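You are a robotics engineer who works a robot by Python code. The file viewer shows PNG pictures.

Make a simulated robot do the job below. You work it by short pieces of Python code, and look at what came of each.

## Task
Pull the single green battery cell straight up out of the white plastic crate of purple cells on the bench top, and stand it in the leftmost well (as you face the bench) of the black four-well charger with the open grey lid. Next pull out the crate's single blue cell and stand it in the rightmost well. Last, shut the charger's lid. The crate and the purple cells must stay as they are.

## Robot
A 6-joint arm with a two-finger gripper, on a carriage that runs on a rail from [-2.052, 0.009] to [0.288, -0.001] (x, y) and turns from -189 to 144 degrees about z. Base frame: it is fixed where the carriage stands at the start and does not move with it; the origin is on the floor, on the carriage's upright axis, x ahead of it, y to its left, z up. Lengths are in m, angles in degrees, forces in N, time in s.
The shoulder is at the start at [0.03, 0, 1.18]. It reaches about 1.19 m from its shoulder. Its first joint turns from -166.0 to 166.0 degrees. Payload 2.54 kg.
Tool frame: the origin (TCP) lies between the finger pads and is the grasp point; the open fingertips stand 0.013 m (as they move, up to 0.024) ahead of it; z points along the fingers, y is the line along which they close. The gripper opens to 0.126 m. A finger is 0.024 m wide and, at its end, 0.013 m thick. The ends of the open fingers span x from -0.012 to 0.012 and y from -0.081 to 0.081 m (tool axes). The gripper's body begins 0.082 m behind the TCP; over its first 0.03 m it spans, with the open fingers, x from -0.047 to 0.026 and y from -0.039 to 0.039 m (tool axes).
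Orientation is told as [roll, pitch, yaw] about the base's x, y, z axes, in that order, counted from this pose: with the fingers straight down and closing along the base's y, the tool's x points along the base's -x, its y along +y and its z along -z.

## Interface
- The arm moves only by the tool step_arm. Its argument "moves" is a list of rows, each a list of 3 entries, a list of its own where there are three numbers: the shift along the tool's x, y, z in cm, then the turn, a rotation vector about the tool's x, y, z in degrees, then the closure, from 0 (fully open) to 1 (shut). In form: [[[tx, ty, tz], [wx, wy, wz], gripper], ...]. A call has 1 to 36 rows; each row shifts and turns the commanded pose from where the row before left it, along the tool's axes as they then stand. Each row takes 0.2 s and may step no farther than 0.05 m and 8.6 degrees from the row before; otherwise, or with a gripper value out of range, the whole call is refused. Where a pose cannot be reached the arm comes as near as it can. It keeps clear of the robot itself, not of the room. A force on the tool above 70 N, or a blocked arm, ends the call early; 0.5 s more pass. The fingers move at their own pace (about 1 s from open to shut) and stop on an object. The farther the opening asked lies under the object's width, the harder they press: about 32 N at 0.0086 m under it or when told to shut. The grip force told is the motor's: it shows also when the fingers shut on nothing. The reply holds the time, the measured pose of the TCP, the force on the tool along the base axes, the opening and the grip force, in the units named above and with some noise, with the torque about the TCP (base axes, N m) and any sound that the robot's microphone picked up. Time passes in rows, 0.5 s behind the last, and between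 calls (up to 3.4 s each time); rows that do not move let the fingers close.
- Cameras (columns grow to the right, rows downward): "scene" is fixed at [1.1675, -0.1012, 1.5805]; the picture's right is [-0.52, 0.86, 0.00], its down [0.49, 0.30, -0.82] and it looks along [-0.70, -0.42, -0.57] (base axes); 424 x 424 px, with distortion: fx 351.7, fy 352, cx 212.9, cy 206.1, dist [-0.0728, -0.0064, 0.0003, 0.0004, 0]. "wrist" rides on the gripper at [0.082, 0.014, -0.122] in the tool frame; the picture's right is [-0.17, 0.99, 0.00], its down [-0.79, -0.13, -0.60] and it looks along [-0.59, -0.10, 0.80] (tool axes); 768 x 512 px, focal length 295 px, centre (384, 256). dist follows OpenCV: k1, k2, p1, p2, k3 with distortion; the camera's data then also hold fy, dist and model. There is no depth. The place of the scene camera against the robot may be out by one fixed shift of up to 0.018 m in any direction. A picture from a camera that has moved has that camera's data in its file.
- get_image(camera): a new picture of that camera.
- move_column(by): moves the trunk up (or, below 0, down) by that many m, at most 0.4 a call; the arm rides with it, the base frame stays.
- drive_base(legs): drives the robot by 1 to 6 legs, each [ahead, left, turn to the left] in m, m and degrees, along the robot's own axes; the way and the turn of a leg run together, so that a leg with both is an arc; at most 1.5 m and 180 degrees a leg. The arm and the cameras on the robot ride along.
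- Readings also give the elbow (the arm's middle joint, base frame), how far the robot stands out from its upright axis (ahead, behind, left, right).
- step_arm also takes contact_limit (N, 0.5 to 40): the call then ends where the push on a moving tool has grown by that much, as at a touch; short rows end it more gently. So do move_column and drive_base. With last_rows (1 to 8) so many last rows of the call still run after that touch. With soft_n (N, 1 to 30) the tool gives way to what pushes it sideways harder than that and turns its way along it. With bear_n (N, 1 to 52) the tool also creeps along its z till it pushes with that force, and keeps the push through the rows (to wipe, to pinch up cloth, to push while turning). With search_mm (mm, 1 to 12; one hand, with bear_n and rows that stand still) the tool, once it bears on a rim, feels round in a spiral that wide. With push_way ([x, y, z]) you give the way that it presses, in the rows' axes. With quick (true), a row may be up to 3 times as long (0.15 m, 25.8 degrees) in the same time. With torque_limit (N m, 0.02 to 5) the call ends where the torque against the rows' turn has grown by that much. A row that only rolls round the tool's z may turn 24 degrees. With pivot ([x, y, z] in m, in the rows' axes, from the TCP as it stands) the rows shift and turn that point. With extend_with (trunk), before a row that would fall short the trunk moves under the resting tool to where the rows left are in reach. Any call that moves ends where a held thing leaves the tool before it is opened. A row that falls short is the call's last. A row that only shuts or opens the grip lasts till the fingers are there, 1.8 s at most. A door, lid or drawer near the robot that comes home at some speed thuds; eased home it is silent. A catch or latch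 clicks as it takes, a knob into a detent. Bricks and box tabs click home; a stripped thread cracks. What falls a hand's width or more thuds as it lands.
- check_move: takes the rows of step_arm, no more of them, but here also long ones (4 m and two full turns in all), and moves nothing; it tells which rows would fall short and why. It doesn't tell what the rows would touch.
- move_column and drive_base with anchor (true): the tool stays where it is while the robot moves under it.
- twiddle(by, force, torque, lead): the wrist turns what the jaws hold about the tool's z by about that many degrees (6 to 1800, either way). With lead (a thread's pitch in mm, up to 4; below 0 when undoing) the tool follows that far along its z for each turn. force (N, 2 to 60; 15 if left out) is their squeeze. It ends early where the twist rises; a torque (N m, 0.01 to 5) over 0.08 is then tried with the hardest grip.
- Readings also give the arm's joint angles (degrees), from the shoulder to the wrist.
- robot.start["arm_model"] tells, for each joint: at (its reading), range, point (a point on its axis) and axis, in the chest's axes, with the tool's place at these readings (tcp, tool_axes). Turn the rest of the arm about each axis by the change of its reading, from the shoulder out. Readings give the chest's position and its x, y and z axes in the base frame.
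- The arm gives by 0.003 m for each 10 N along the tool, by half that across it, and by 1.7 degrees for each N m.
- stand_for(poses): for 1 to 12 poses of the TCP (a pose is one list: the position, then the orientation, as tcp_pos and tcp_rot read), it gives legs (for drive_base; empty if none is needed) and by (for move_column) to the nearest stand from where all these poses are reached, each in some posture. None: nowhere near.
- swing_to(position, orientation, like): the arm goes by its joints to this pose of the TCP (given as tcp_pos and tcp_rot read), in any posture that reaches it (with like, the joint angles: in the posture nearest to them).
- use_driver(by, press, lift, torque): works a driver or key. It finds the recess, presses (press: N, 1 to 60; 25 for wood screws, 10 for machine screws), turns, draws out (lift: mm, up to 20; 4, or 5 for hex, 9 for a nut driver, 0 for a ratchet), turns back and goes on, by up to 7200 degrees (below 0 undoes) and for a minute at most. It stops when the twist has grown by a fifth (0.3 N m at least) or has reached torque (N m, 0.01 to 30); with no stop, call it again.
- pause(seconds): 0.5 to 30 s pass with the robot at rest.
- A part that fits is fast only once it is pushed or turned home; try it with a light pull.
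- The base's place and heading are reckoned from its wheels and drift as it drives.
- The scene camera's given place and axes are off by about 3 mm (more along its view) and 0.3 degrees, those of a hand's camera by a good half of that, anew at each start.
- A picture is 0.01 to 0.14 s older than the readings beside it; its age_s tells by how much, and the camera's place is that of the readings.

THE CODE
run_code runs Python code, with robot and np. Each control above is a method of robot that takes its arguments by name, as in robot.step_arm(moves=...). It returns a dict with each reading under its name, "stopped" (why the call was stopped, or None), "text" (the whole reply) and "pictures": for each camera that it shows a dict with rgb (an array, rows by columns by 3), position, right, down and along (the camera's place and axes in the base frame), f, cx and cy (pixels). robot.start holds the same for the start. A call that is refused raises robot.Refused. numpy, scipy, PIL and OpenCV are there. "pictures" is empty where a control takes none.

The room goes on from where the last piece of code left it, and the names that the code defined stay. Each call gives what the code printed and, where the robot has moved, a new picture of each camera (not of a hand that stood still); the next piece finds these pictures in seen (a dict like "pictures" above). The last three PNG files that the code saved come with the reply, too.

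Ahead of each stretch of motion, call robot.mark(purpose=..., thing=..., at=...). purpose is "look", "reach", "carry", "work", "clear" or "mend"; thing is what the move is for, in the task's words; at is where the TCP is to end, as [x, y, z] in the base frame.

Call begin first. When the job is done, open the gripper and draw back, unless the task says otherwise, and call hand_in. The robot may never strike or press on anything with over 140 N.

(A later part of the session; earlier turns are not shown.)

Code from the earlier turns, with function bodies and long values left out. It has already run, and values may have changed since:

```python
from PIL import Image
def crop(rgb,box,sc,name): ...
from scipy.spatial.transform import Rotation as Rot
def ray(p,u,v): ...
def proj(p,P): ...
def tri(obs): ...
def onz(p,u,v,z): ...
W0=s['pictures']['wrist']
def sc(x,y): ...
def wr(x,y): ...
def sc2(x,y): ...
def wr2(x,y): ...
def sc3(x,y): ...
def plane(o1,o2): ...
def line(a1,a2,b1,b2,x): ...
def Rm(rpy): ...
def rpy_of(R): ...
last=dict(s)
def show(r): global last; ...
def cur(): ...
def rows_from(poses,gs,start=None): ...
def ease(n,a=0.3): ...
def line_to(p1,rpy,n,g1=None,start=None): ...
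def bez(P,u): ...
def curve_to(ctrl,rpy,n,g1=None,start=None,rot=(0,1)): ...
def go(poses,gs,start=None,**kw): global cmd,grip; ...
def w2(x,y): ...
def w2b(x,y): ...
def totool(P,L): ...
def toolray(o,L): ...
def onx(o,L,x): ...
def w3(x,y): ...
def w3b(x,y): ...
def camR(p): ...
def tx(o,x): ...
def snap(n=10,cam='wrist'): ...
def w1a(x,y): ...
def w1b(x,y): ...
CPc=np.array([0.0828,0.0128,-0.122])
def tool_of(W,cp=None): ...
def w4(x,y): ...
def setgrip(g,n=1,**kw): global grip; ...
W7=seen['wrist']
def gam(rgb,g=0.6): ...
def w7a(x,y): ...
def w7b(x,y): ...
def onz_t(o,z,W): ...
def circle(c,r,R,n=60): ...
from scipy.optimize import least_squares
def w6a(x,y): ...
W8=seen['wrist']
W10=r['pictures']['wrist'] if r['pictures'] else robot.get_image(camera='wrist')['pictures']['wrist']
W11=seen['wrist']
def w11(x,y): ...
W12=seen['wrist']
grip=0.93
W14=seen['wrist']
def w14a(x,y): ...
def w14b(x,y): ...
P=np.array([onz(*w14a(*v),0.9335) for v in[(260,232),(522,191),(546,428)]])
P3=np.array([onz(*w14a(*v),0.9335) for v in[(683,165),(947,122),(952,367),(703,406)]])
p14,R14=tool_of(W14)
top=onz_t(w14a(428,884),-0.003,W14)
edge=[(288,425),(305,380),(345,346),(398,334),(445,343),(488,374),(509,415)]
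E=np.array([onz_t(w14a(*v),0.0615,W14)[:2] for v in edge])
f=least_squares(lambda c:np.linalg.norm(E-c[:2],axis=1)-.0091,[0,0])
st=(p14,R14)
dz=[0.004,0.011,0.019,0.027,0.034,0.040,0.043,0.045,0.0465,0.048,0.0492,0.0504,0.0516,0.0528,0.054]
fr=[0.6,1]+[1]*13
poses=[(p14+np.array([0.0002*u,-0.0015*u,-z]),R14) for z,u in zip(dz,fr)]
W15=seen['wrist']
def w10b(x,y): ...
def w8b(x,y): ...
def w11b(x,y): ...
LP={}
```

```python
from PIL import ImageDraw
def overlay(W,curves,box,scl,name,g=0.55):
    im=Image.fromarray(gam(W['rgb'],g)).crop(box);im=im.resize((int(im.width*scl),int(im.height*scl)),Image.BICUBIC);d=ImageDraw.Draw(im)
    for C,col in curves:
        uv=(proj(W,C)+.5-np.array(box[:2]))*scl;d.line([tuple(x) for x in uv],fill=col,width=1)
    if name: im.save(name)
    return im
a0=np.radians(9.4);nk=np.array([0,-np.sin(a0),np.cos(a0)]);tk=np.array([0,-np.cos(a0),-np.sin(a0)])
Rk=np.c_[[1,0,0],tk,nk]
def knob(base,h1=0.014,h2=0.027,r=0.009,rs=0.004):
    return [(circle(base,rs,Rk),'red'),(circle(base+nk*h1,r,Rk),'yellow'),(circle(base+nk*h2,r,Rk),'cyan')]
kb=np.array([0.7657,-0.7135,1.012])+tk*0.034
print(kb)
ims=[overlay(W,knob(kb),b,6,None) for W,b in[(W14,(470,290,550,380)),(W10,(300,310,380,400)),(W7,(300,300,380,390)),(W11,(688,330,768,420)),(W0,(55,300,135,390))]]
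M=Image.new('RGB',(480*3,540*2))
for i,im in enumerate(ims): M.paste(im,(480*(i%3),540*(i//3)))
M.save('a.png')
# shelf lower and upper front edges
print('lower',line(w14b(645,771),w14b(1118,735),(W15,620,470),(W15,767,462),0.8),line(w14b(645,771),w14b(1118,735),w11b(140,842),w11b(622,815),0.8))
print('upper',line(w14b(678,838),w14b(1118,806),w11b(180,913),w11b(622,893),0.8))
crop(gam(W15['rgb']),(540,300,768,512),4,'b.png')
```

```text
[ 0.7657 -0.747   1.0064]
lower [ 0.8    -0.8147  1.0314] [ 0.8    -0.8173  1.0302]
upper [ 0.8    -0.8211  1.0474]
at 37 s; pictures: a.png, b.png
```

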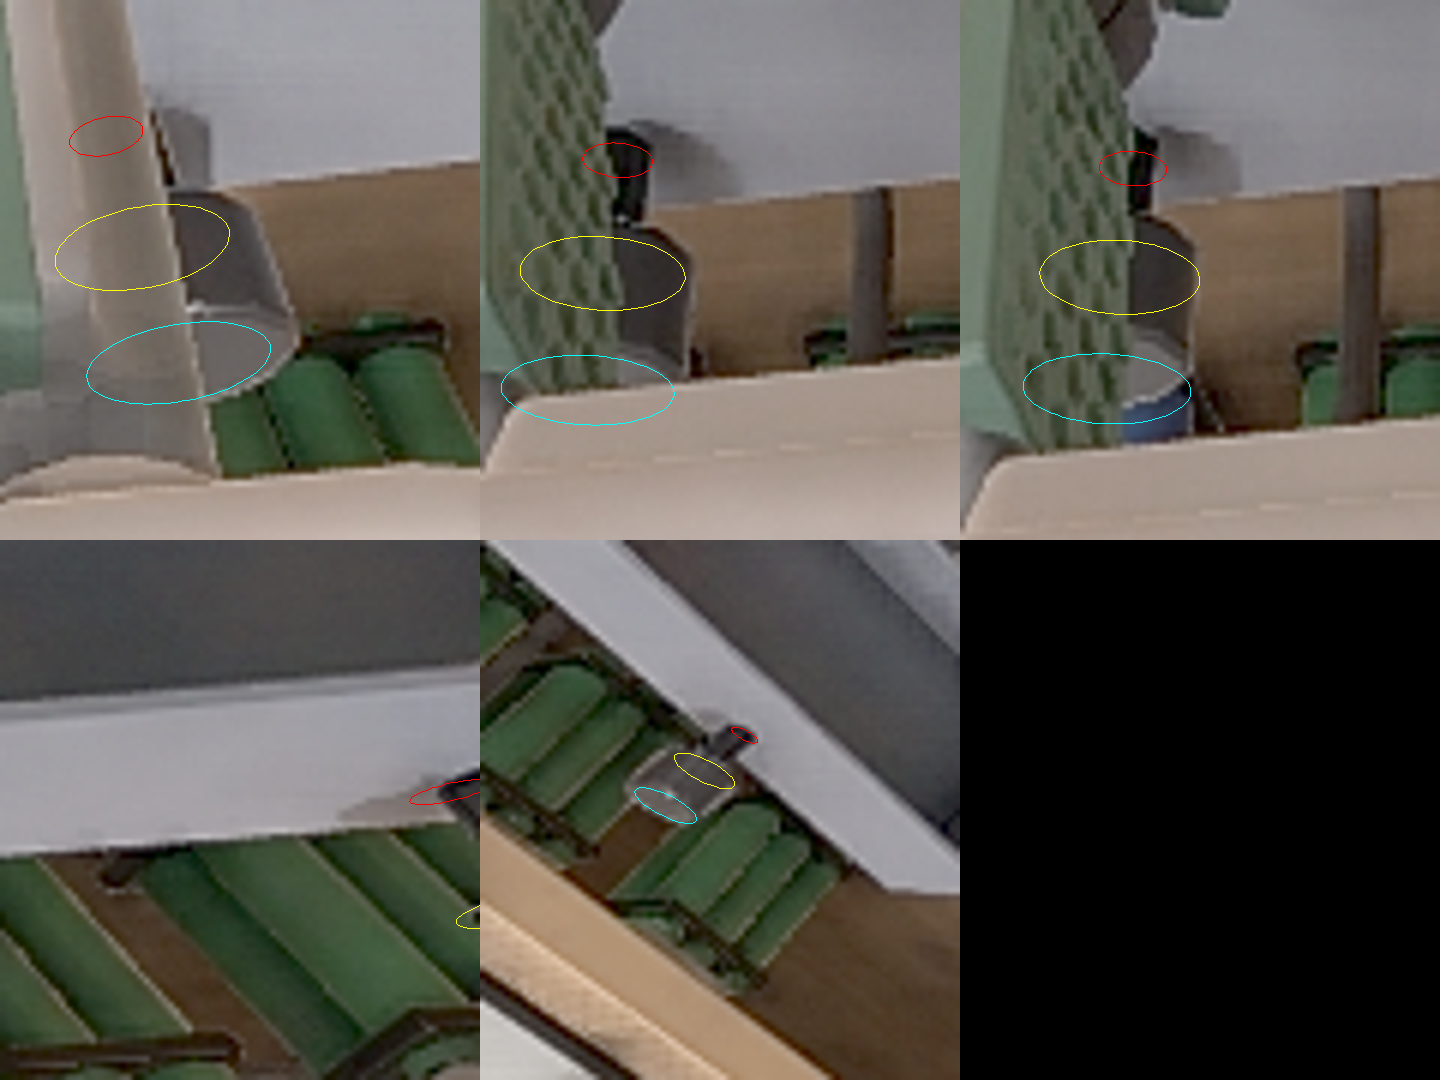

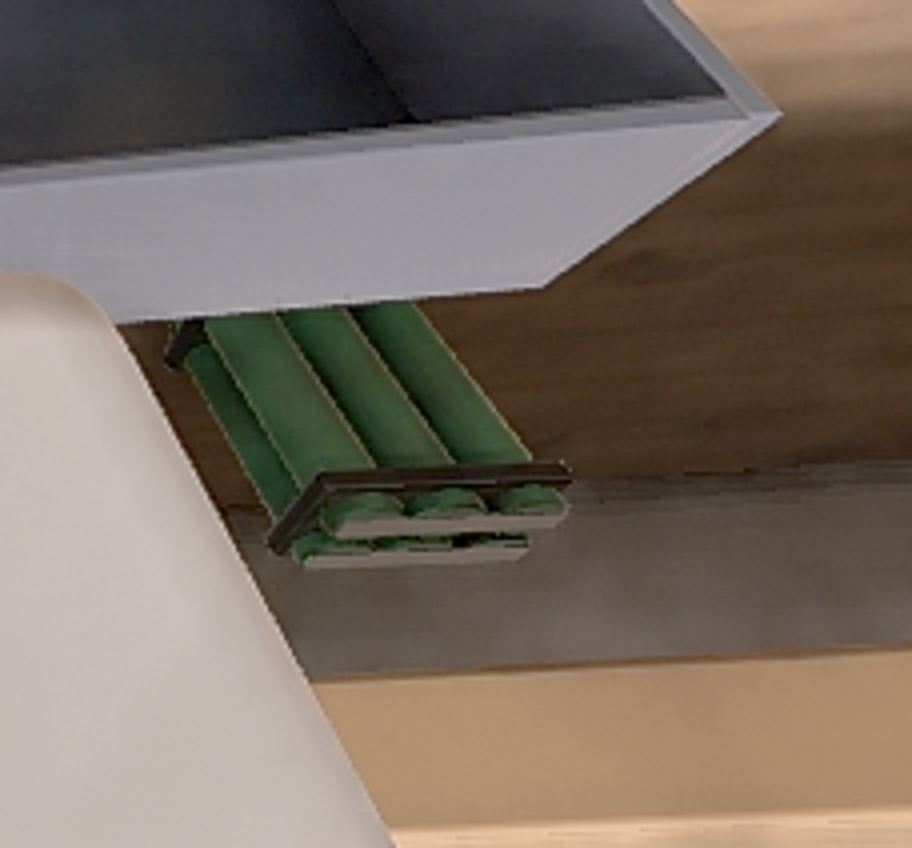

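```python
crop(gam(W12['rgb'],.5),(600,220,720,400),6,'a.png')
crop(gam(W11['rgb'],.5),(575,195,695,375),6,'b.png')
crop(gam(W8['rgb'],.5),(150,190,270,330),7,'c.png')
```

```text
at 37 s; pictures: a.png, b.png, c.png
```

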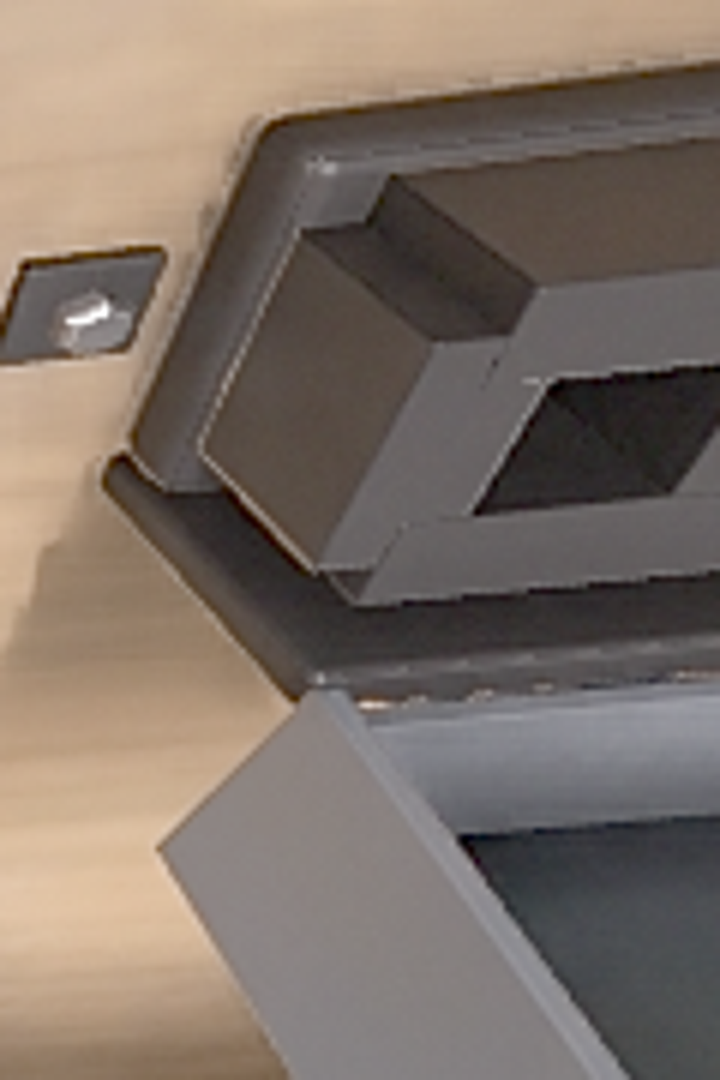

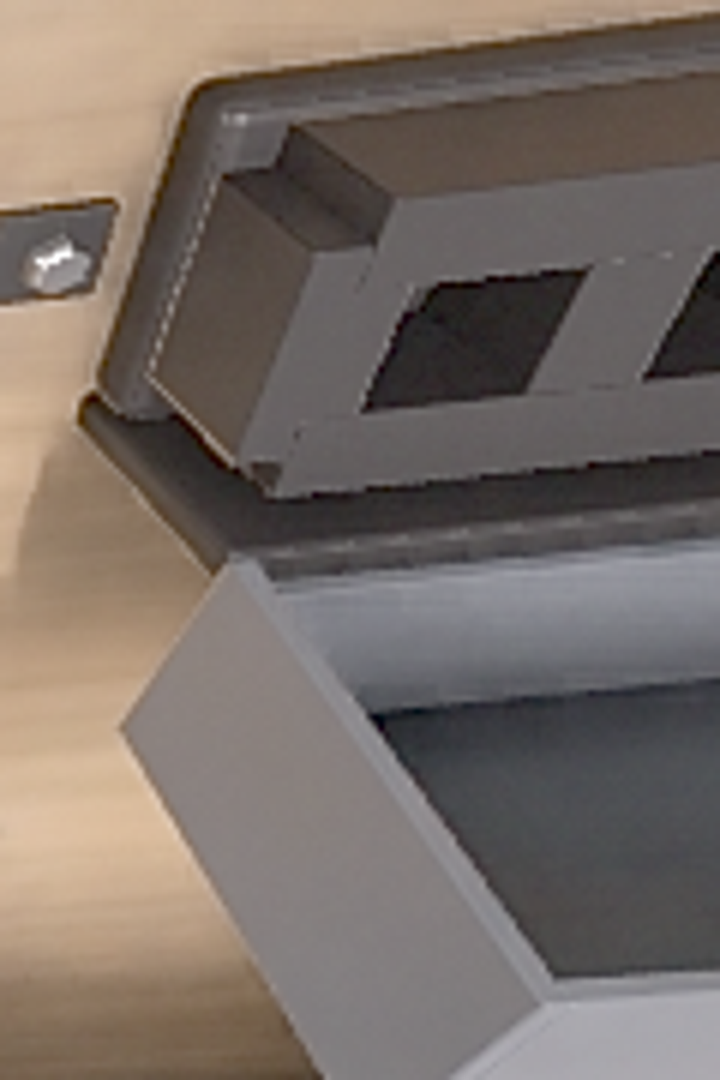

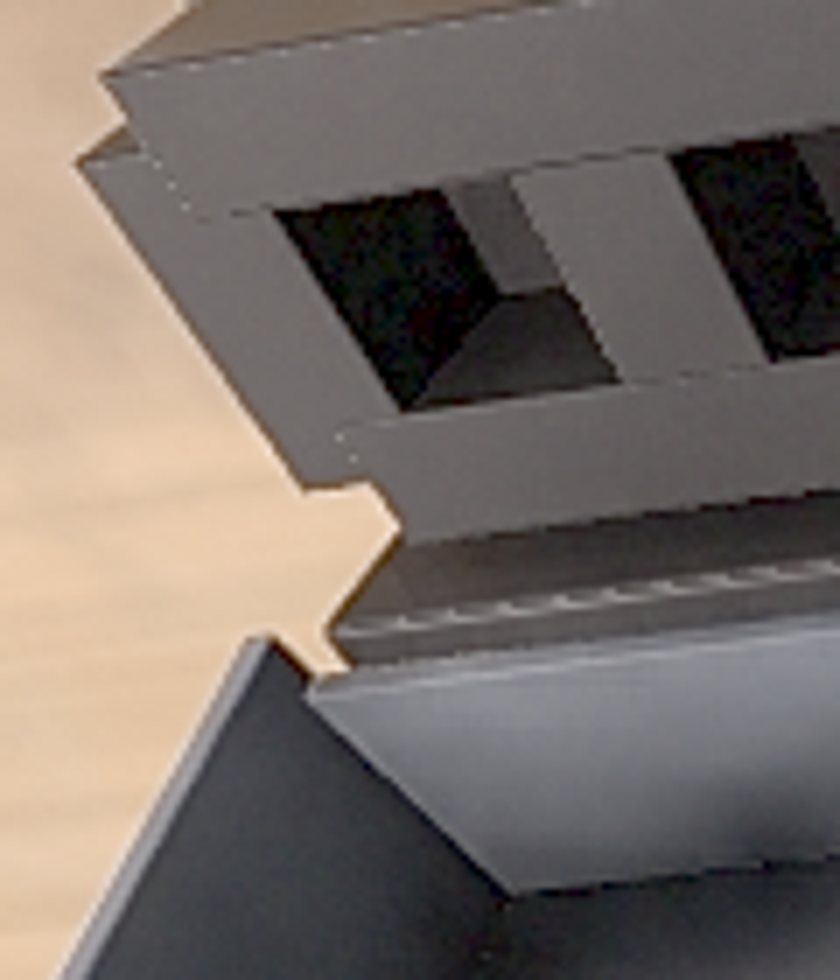

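```python
def Rx(a): return Rot.from_euler('x',a,degrees=True).as_matrix()
Rg=Rm([0,0,-90.4])
K=np.array([0.7668,-0.749,1.026]);H=np.array([0.7668,-0.708,0.9435]);dk=0.0175
def lidpose(a,K=K,H=H,t0=15,t1=50,A=99.4):
    R=Rx(-(t0+(t1-t0)*a/A))@Rg;k=H+Rx(-a)@(K-H);return k-R[:,2]*dk,R
g0=lidpose(0);pre=(g0[0]-g0[1][:,2]*0.03,g0[1]);print(g0[0],pre[0],rpy_of(pre[1]),lidpose(99.4)[0])
st=tool_of(W15);st=((st[0]+np.array(last['tcp_pos']))/2,st[1])
test=[(st[0]+[0,0,0.06],st[1]),pre]+[lidpose(a) for a in range(0,101,10)]
e=lidpose(99.4);test+=[(e[0]-e[1][:,2]*0.12,e[1])]
print(robot.check_move(moves=rows_from(test,[0.7]*len(test),st))['text'])
```

```text
[ 0.7668 -0.7445  1.0429] [ 0.7668 -0.7367  1.0719] [  0.1072 -14.9996 -90.4141] [ 0.7668 -0.6065  0.9817]
every row is in reach
at 37 s; pictures: scene, wrist
```

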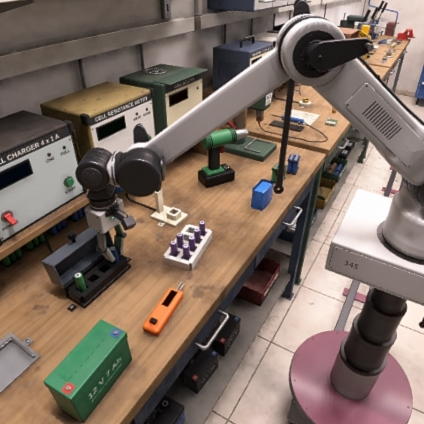

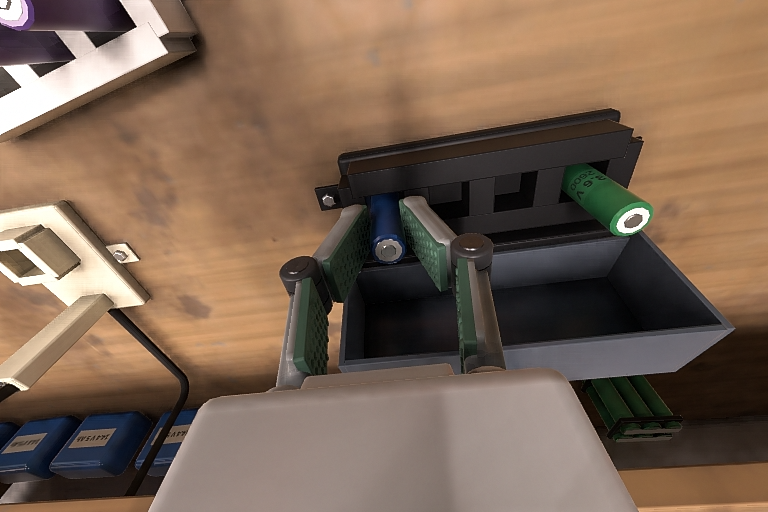

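```python
tgt=st[0]+[0,0,0.042]
robot.mark(purpose='clear',thing='blue cell',at=[float(x) for x in tgt])
rows=[[[0,0,0],[0,0,0],0.68]];grip=0.68
poses,gs=line_to(tgt,st[1],4,start=st)
r=robot.step_arm(moves=rows+rows_from(poses,gs,st));show(r)
W16=robot.get_image(camera='wrist')['pictures']['wrist']
crop(gam(W16['rgb']),(320,85,700,400),3,'a.png')
st=tool_of(W16);st=((st[0]+np.array(last['tcp_pos']))/2,st[1])
robot.mark(purpose='reach',thing="charger's lid",at=[float(x) for x in g0[0]])
poses,gs=curve_to([st[0]+[0.005,0,0.05],[0.76,-0.70,1.09],pre[0]],pre[1],8,start=st)
print(np.array([x[0] for x in poses]))
r=go(poses,gs,start=st)
```

```text
{'stopped': None, 'tcp_pos': [0.7071, -0.6702, 1.0146], 'tcp_rot': [-0.2, -0.1, -90.2], 'ft_force': [-0.1, 0.4, -0.1], 'ft_torque': [-0.01, 0.01, 0.0], 'gripper_width': 0.0389, 'finger_force': 0.7, 'joint angles': [58.3, 48.6, 0.0, 123.0, -0.1, 89.9, 31.5]}
[[ 0.7076 -0.6703  1.0191]
 [ 0.7115 -0.672   1.0342]
 [ 0.721  -0.6777  1.0526]
 [ 0.7338 -0.6875  1.0668]
 [ 0.7478 -0.7013  1.0756]
 [ 0.7601 -0.7186  1.0775]
 [ 0.7659 -0.7327  1.0737]
 [ 0.7668 -0.7367  1.0719]]
{'stopped': None, 'tcp_pos': [0.767, -0.7368, 1.0717], 'tcp_rot': [0.1, -14.7, -90.3], 'ft_force': [0.4, 0.3, -0.6], 'ft_torque': [0.01, -0.01, 0.0], 'gripper_width': 0.0389, 'finger_force': 0.1, 'joint angles': [55.0, 50.2, 0.0, 113.7, -8.4, 78.0, 35.7]}
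at 41 s; pictures: scene, wrist, a.png
```

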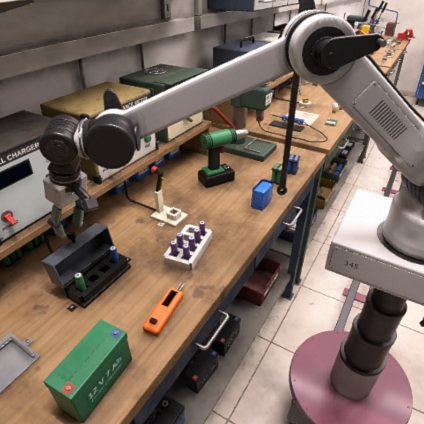

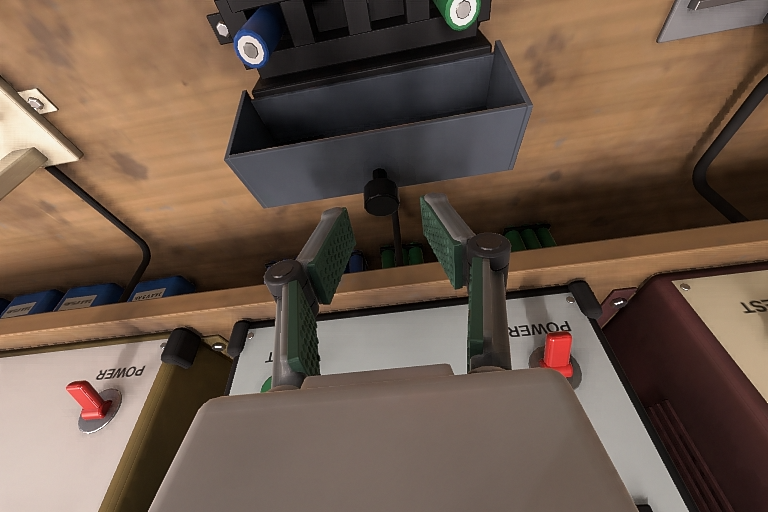

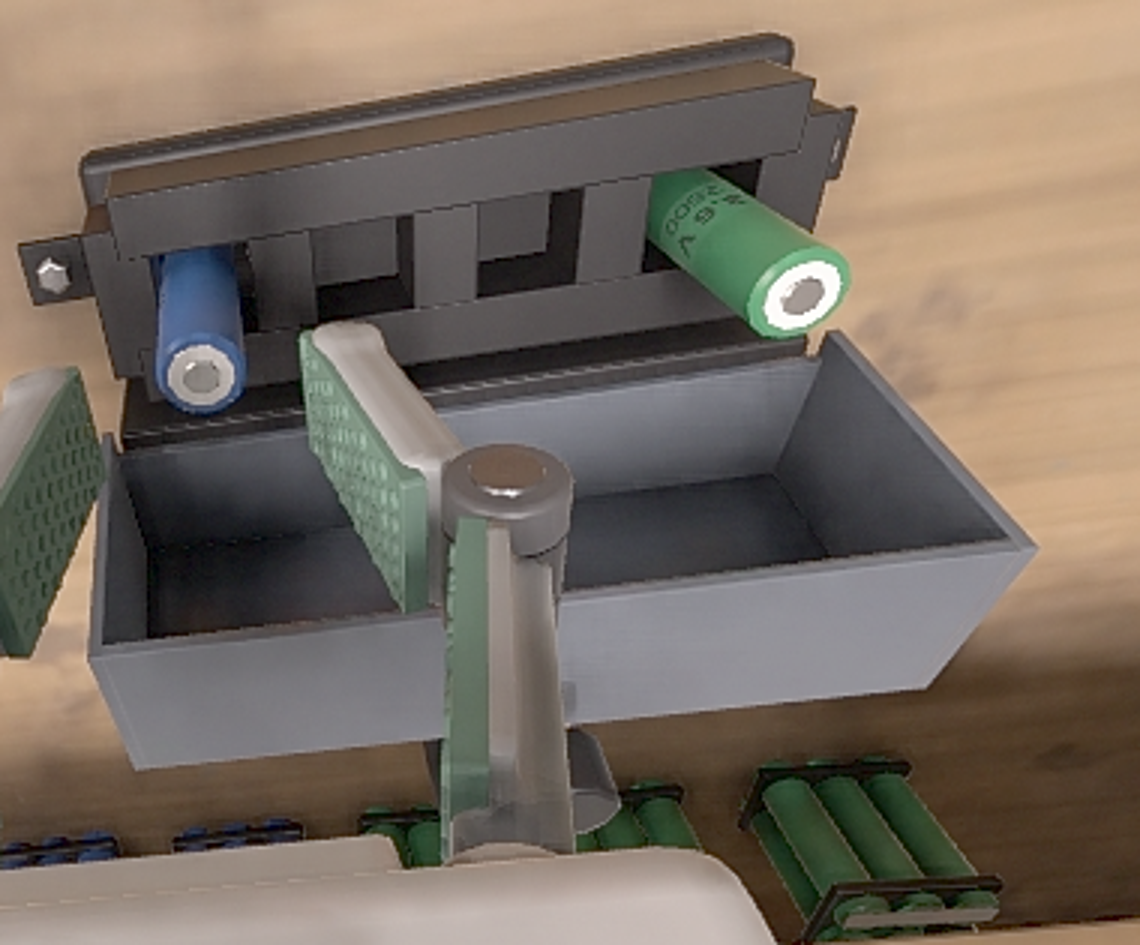

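```python
W17=seen['wrist'];print(tool_of(W17)[0],rpy_of(tool_of(W17)[1]))
kb=np.array([0.7668,-0.7458,1.0066])
overlay(W17,knob(kb,0.013,0.026,0.0095),(345,155,415,230),12,'a.png',0.45)
crop(gam(W17['rgb']),(200,0,560,230),3.3,'b.png')
```

```text
[ 0.768  -0.7387  1.0709] [  0.2093 -14.65   -90.3643]
at 41 s; pictures: a.png, b.png
```

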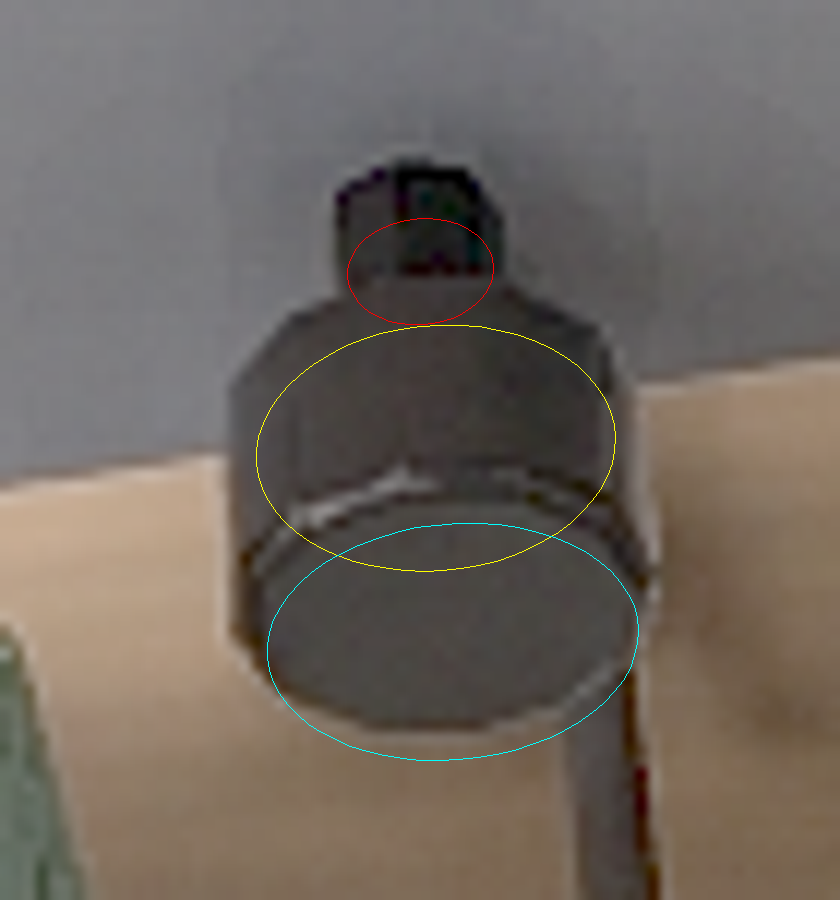

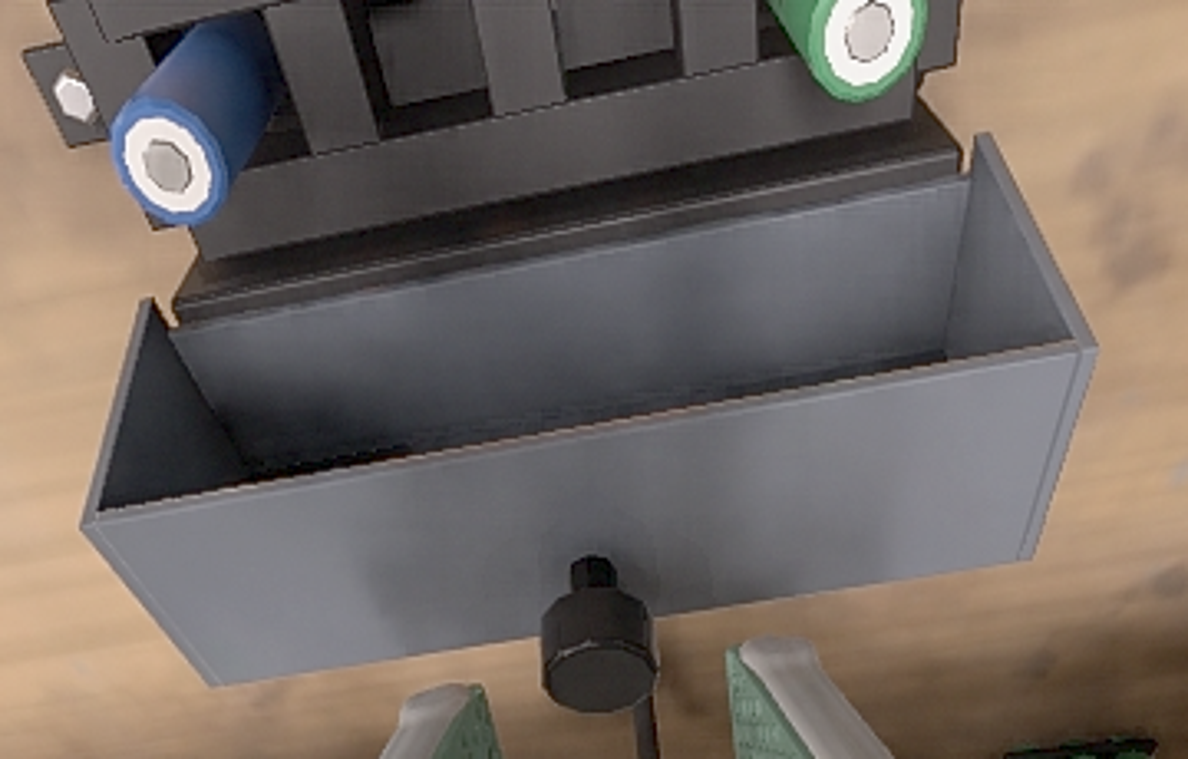

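```python
def w17b(x,y): return (W17,200+x/3.3-.5,y/3.3-.5)
def w16b(x,y): return (W16,320+x/3-.5,85+y/3-.5)
def w8c(x,y): return (W8,150+x/7-.5,190+y/7-.5)
def w11c(x,y): return (W11,575+x/6-.5,195+y/6-.5)
def w12c(x,y): return (W12,600+x/6-.5,220+y/6-.5)
OBS={
'Rfe':[w7b(39,815),w10b(4,859),w14b(70,536),w11b(320,574),w2b(457,659),w8b(28,749),w17b(81,527),w16b(88,658)],
'Rbe':[w7b(192,943),w10b(165,989),w14b(108,627),w11b(229,648),w2b(350,708),w8b(196,833),w17b(211,687),w16b(135,770)],
'Lfe':[w7b(1106,710),w10b(1104,727),w14b(836,446),w17b(1099,347),w16b(1038,546)],
'Lbe':[w7b(1106,846),w10b(1104,887),w14b(751,561),w17b(1032,559),w16b(928,688)],
'Rhc':[w7b(186,530),w10b(158,562),w11c(232,560),w8c(249,637),w2b(491,466),w17b(140,299),w12c(309,693)],
'Lhc':[w14b(681,270),w1b(447,862),w17b(989,131),w16b(840,330)],
'Rrt':[w11c(119,727),w2b(399,519),w12c(157,849)],
'Rrw':[w7b(207,557),w10b(184,590),w8c(306,696),w17b(170,332),w16b(120,457)],
'Lrw':[w14b(666,294),w17b(970,179),w16b(820,360)],
'wRa':[w7b(201,317),w10b(177,345),w14a(260,232),w8c(272,211),w11c(428,283),w12c(549,380),w17b(142,37)],
'w3c':[w7b(543,376),w10b(529,404),w14a(952,367),w16b(414,309),w17b(492,117)],
'w2d':[w7b(617,364),w10b(602,392),w14b(386,245),w16b(477,298),w17b(566,102)],
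'w2c':[w7b(731,349),w10b(721,377),w14b(467,231),w16b(574,284),w17b(684,79)],
'blk':[w8c(100,75),w11c(396,199),w12c(539,288),w7b(125,246),w10b(97,275),w14a(152,80)],
'green':[w10b(850,411),w14b(646,241),w16b(802,294),w17b(869,30)],
'blue':[w16b(201,374),w17b(167,164)],
}
Vs=[];
for o in OBS.values():
    for W,_,_ in o:
        if not any(W is V for V in Vs): Vs.append(W)
vi=lambda W:[i for i,V in enumerate(Vs) if V is W][0]
names=list(OBS);X0=np.array([tri(OBS[k])[0] for k in names])
def camof(x,i):
    W=Vs[i];Rc=camR(W);d=x[6+6*i:12+6*i]
    Rn=Rot.from_rotvec(d[3:]).as_matrix()@Rc@Rot.from_rotvec(x[3:6]).as_matrix()
    return dict(W,position=W['position']+d[:3]+Rc@x[:3],right=Rn[:,0],down=Rn[:,1],along=Rn[:,2])
n0=6+6*len(Vs)
def res(x):
    X=x[n0:].reshape(-1,3);cams=[camof(x,i) for i in range(len(Vs))];r=[]
    for k,P in zip(names,X):
        for W,u,v in OBS[k]:
            c=cams[vi(W)];q=P-c['position'];z=q@c['along']
            r+=[(c['f']*(q@c['right'])/z+384-u)/0.5,(c['f']*(q@c['down'])/z+256-v)/0.5]
    r+=list(x[:3]/0.0015)+list(x[3:6]/0.003)
    D=x[6:n0].reshape(-1,6);r+=list((D[:,:3]/0.0008).ravel())+list((D[:,3:]/0.0015).ravel())
    return np.array(r)
f=least_squares(res,np.r_[np.zeros(n0),X0.ravel()],loss='soft_l1',x_scale=0.001)
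XB=dict(zip(names,f.x[n0:].reshape(-1,3)));print(np.sqrt(np.mean(f.fun**2)),f.x[:6])
for k in names:print(k,XB[k])
C17=camof(f.x,vi(W17));print(C17['position']-W17['position'])
fe=(XB['Rfe']+XB['Lfe'])/2;be=(XB['Rbe']+XB['Lbe'])/2;hc=(XB['Rhc']+XB['Lhc'])/2
print(fe,be,hc,np.degrees(np.arctan2(hc[1]-fe[1],fe[2]-hc[2])),np.degrees(np.arctan2(fe[2]-be[2],fe[1]-be[1])),np.linalg.norm(fe-hc),np.linalg.norm(fe-be))
kb=fe+tk*0.032;print(kb)
ims=[overlay(camof(f.x,vi(W)),knob(kb,0.012,0.027,0.011,0.0045),b,6,None,.45) for W,b in[(W14,(470,290,550,380)),(W10,(300,310,380,400)),(W7,(300,300,380,390)),(W16,(455,290,535,380)),(W17,(340,145,420,235))]]
M=Image.new('RGB',(480*3,540*2))
for i,im in enumerate(ims): M.paste(im,(480*(i%3),540*(i//3)))
M.save('a.png');BA=f.x
```

```text
0.930670305702135 [-0.0001  0.002   0.0007 -0.0009  0.0005 -0.0014]
Rfe [ 0.6785 -0.7137  1.0128]
Rbe [ 0.6778 -0.7597  1.0052]
Lfe [ 0.8535 -0.7147  1.0129]
Lbe [ 0.8532 -0.7603  1.0055]
Rhc [ 0.678  -0.7026  0.9459]
Lhc [ 0.8534 -0.7032  0.9465]
Rrt [ 0.6783 -0.7485  0.9379]
Rrw [ 0.6817 -0.7086  0.9483]
Lrw [ 0.8508 -0.7106  0.9466]
wRa [ 0.6977 -0.6634  0.935 ]
w3c [ 0.7583 -0.6868  0.9348]
w2d [ 0.7732 -0.6868  0.9349]
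w2c [ 0.7964 -0.6872  0.9347]
blk [ 0.6906 -0.6485  0.9348]
green [ 0.8228 -0.6759  0.9777]
blue [ 0.7081 -0.6732  0.978 ]
[-0.0013 -0.0015  0.0015]
[ 0.766  -0.7142  1.0128] [ 0.7655 -0.76    1.0053] [ 0.7657 -0.7029  0.9462] 9.639089837425447 9.304624532916488 0.06756242032892913 0.046433088473441526
[ 0.766  -0.7458  1.0076]
at 41 s; pictures: a.png
```

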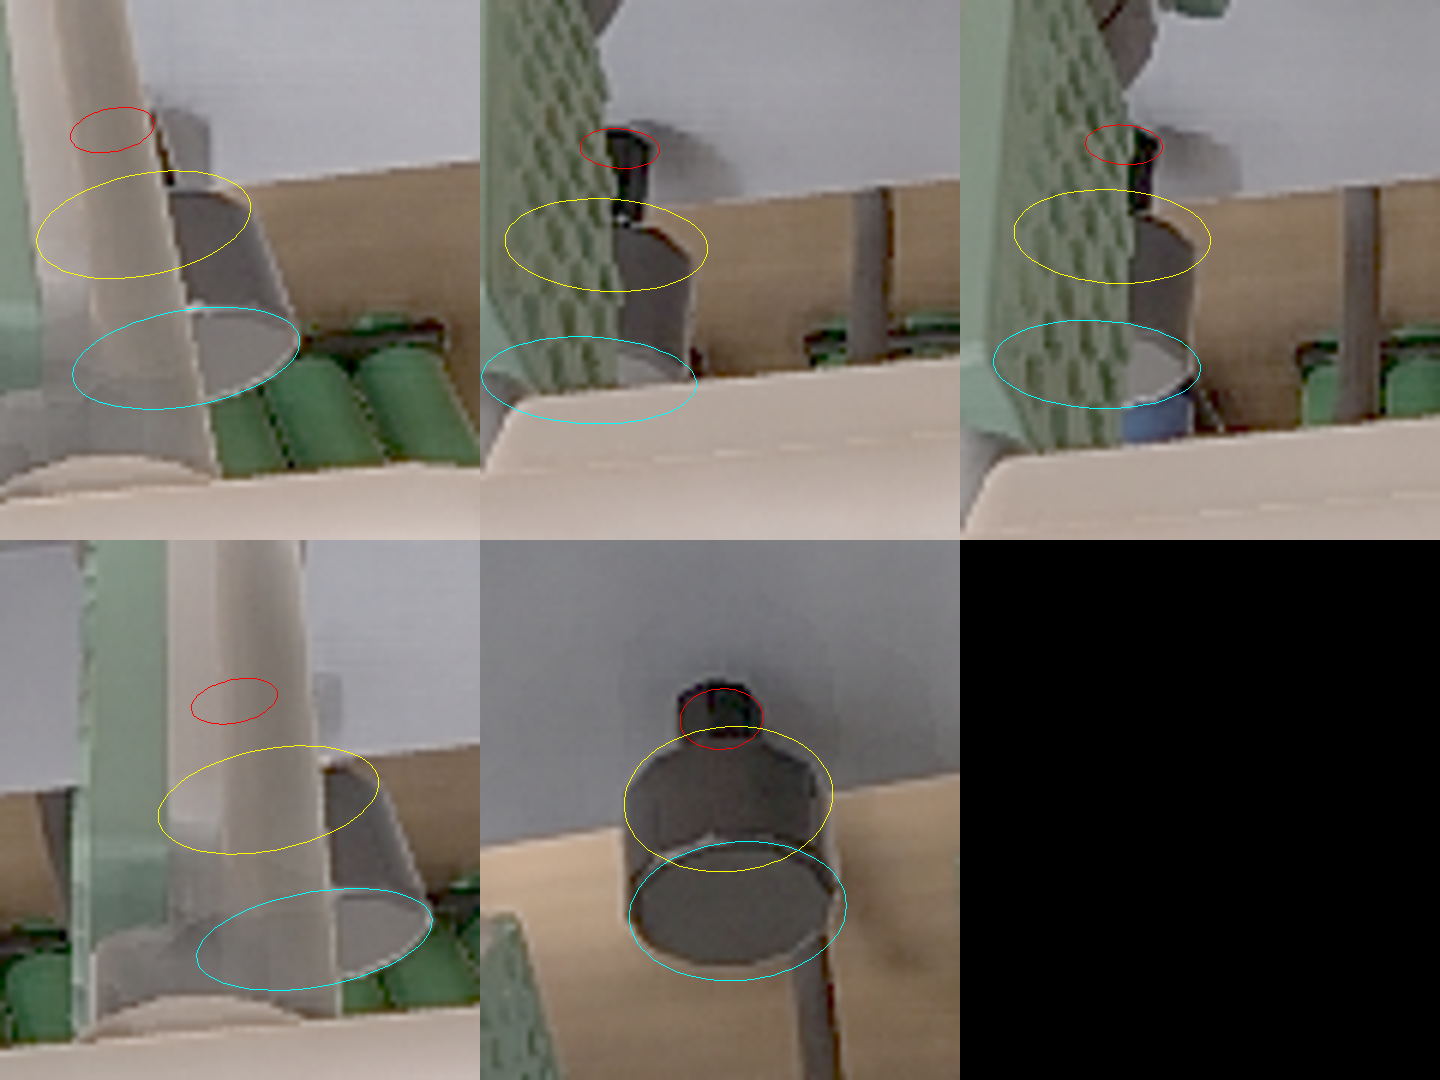

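```python
K=fe+tk*0.0315+nk*0.0205;K[0]=0.7658;H=np.array([0.7658,-0.7092,0.9458]);dk=0.0195
Rg=Rm([0,0,-90.25])
def lidpose(a,t0=15,t1=50,A=99.5):
    R=Rx(-(t0+(t1-t0)*a/A))@Rg;k=H+Rx(-a)@(K-H);return k-R[:,2]*dk,R
st=tool_of(C17,CPc);print(st[0],K,st[1].T@(K-st[0]))
g0=lidpose(0);print(g0[0])
robot.mark(purpose='reach',thing="charger's lid",at=[float(x) for x in g0[0]])
poses,gs=line_to(g0[0],g0[1],4,start=st)
r=go(poses,gs,start=st,contact_limit=4)
W18=robot.get_image(camera='wrist')['pictures']['wrist'];crop(gam(W18['rgb'],.5),(320,160,460,290),7,'a.png')
```

```text
[ 0.768  -0.7411  1.0727] [ 0.7658 -0.7486  1.0279] [ 0.0041 -0.0023  0.0452]
[ 0.7658 -0.7436  1.0468]
{'stopped': None, 'tcp_pos': [0.7648, -0.739, 1.0448], 'tcp_rot': [0.0, -15.1, -90.3], 'ft_force': [0.6, -0.1, -0.4], 'ft_torque': [-0.02, -0.01, -0.01], 'gripper_width': 0.0389, 'finger_force': 0.1, 'joint angles': [55.1, 51.5, 0.0, 116.6, -8.8, 77.6, 35.7]}
at 43 s; pictures: scene, wrist, a.png
```

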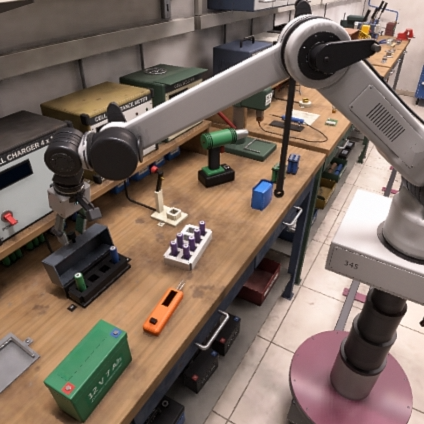

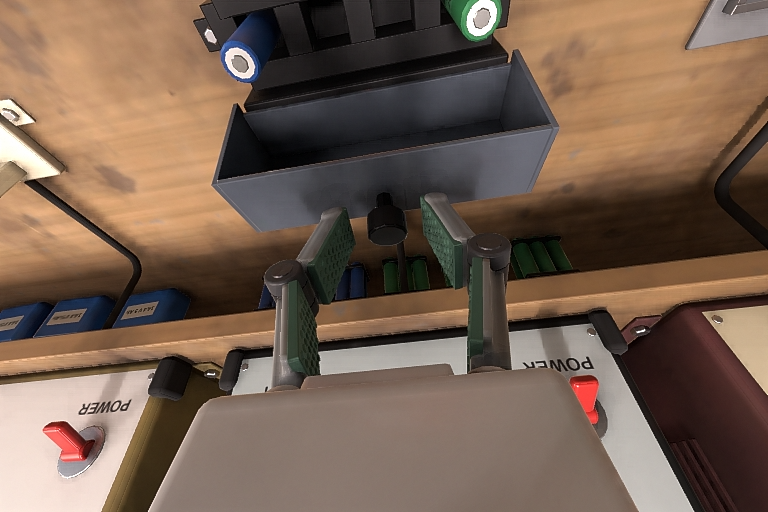

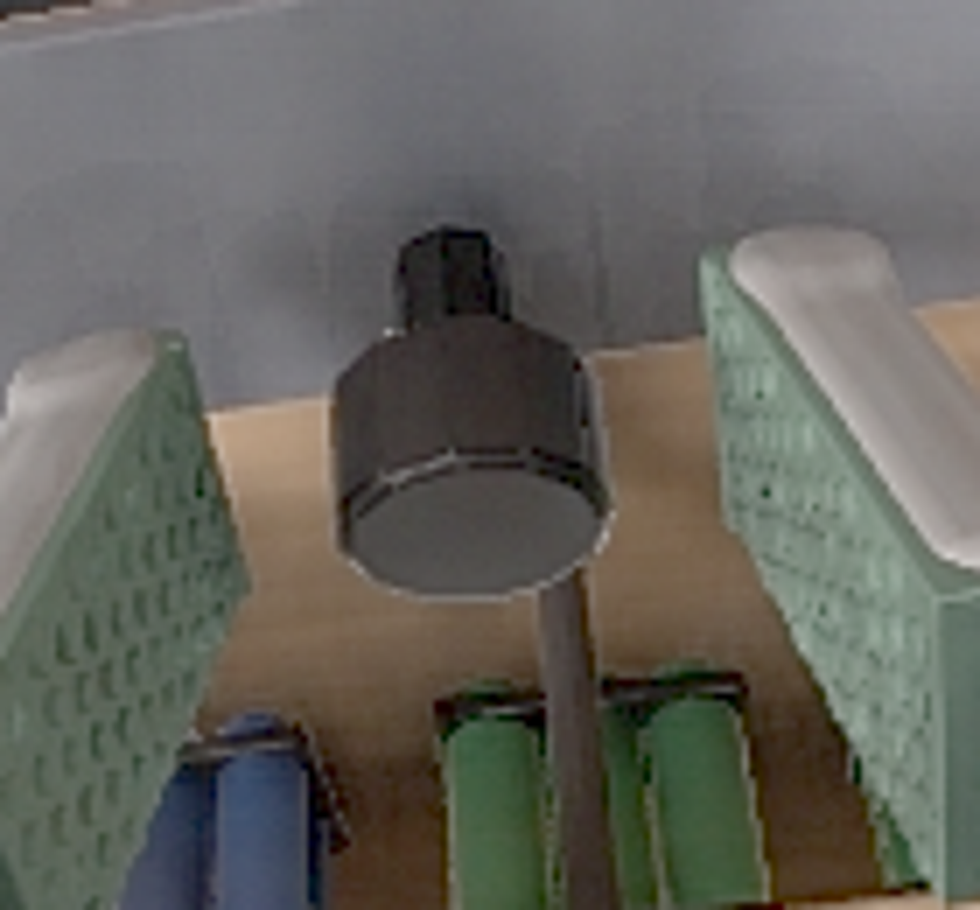

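```python
r=setgrip(0.855)
W19=robot.get_image(camera='wrist')['pictures']['wrist'];crop(gam(W19['rgb'],.5),(320,160,460,290),7,'a.png')
crop(gam(W19['rgb']),(190,0,580,260),3,'b.png')
```

```text
{'stopped': None, 'tcp_pos': [0.7648, -0.7391, 1.0447], 'tcp_rot': [0.0, -15.1, -90.3], 'ft_force': [-0.8, -0.2, -0.5], 'ft_torque': [-0.01, -0.01, -0.02], 'gripper_width': 0.0213, 'finger_force': 15.9, 'joint angles': [55.1, 51.5, 0.0, 116.6, -8.8, 77.5, 35.7]}
mean force: [-0.12, 0.09, -0.21]
at 44 s; pictures: scene, wrist, a.png, b.png
```

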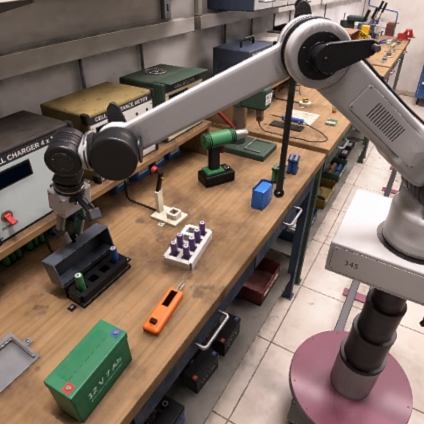

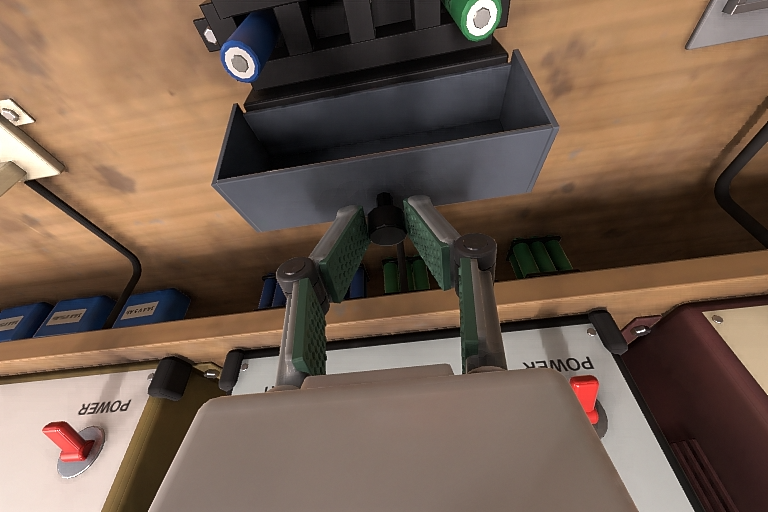

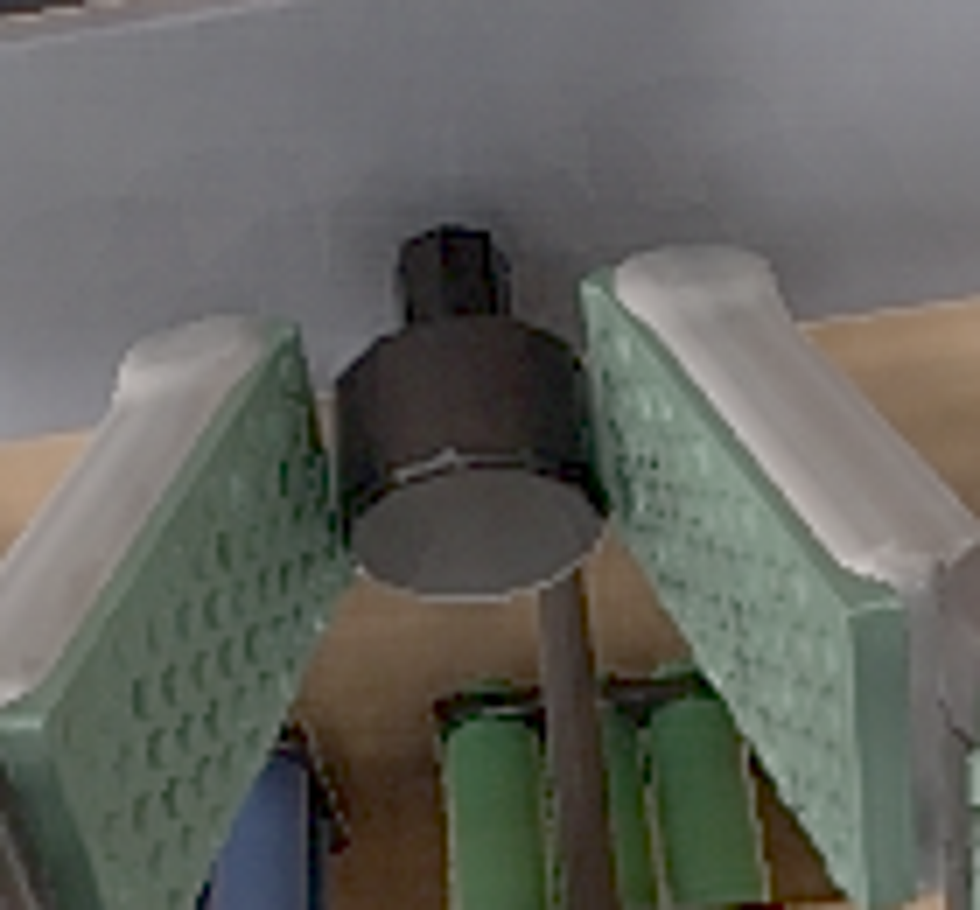

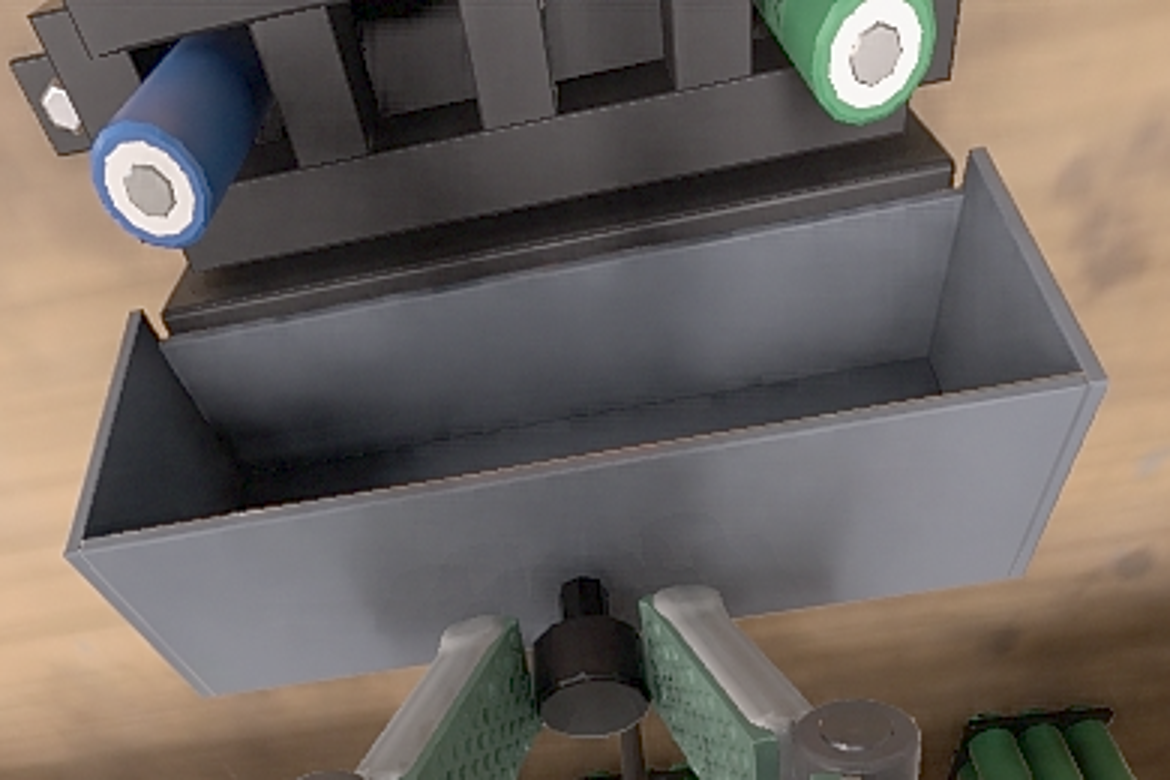

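```python
e=lidpose(99.5)
robot.mark(purpose='work',thing="charger's lid",at=[float(x) for x in e[0]])
angs=[2,6,12,18,24,30,36,42,48,54,60]
poses=[lidpose(a) for a in angs]
r=go(poses,[grip]*len(poses),start=lidpose(0),contact_limit=10)
W20=robot.get_image(camera='wrist')['pictures']['wrist'];crop(gam(W20['rgb'],.5),(320,160,460,290),7,'a.png')
crop(gam(W20['rgb']),(180,60,600,380),2.8,'b.png')
```

```text
{'stopped': "stopped in row 6: the force on the tool changed by as much as was asked; the commanded pose now lies on the row's line, as far along as the tool got", 'tcp_pos': [0.7649, -0.7007, 1.0527], 'tcp_rot': [0.1, -23.3, -90.3], 'ft_force': [-4.5, -0.3, -7.3], 'ft_torque': [0.09, 0.02, 0.03], 'gripper_width': 0.0213, 'finger_force': 16.0, 'joint angles': [52.2, 45.2, 0.0, 123.0, -14.7, 71.7, 40.0]}
at 47 s; pictures: scene, wrist, a.png, b.png
```

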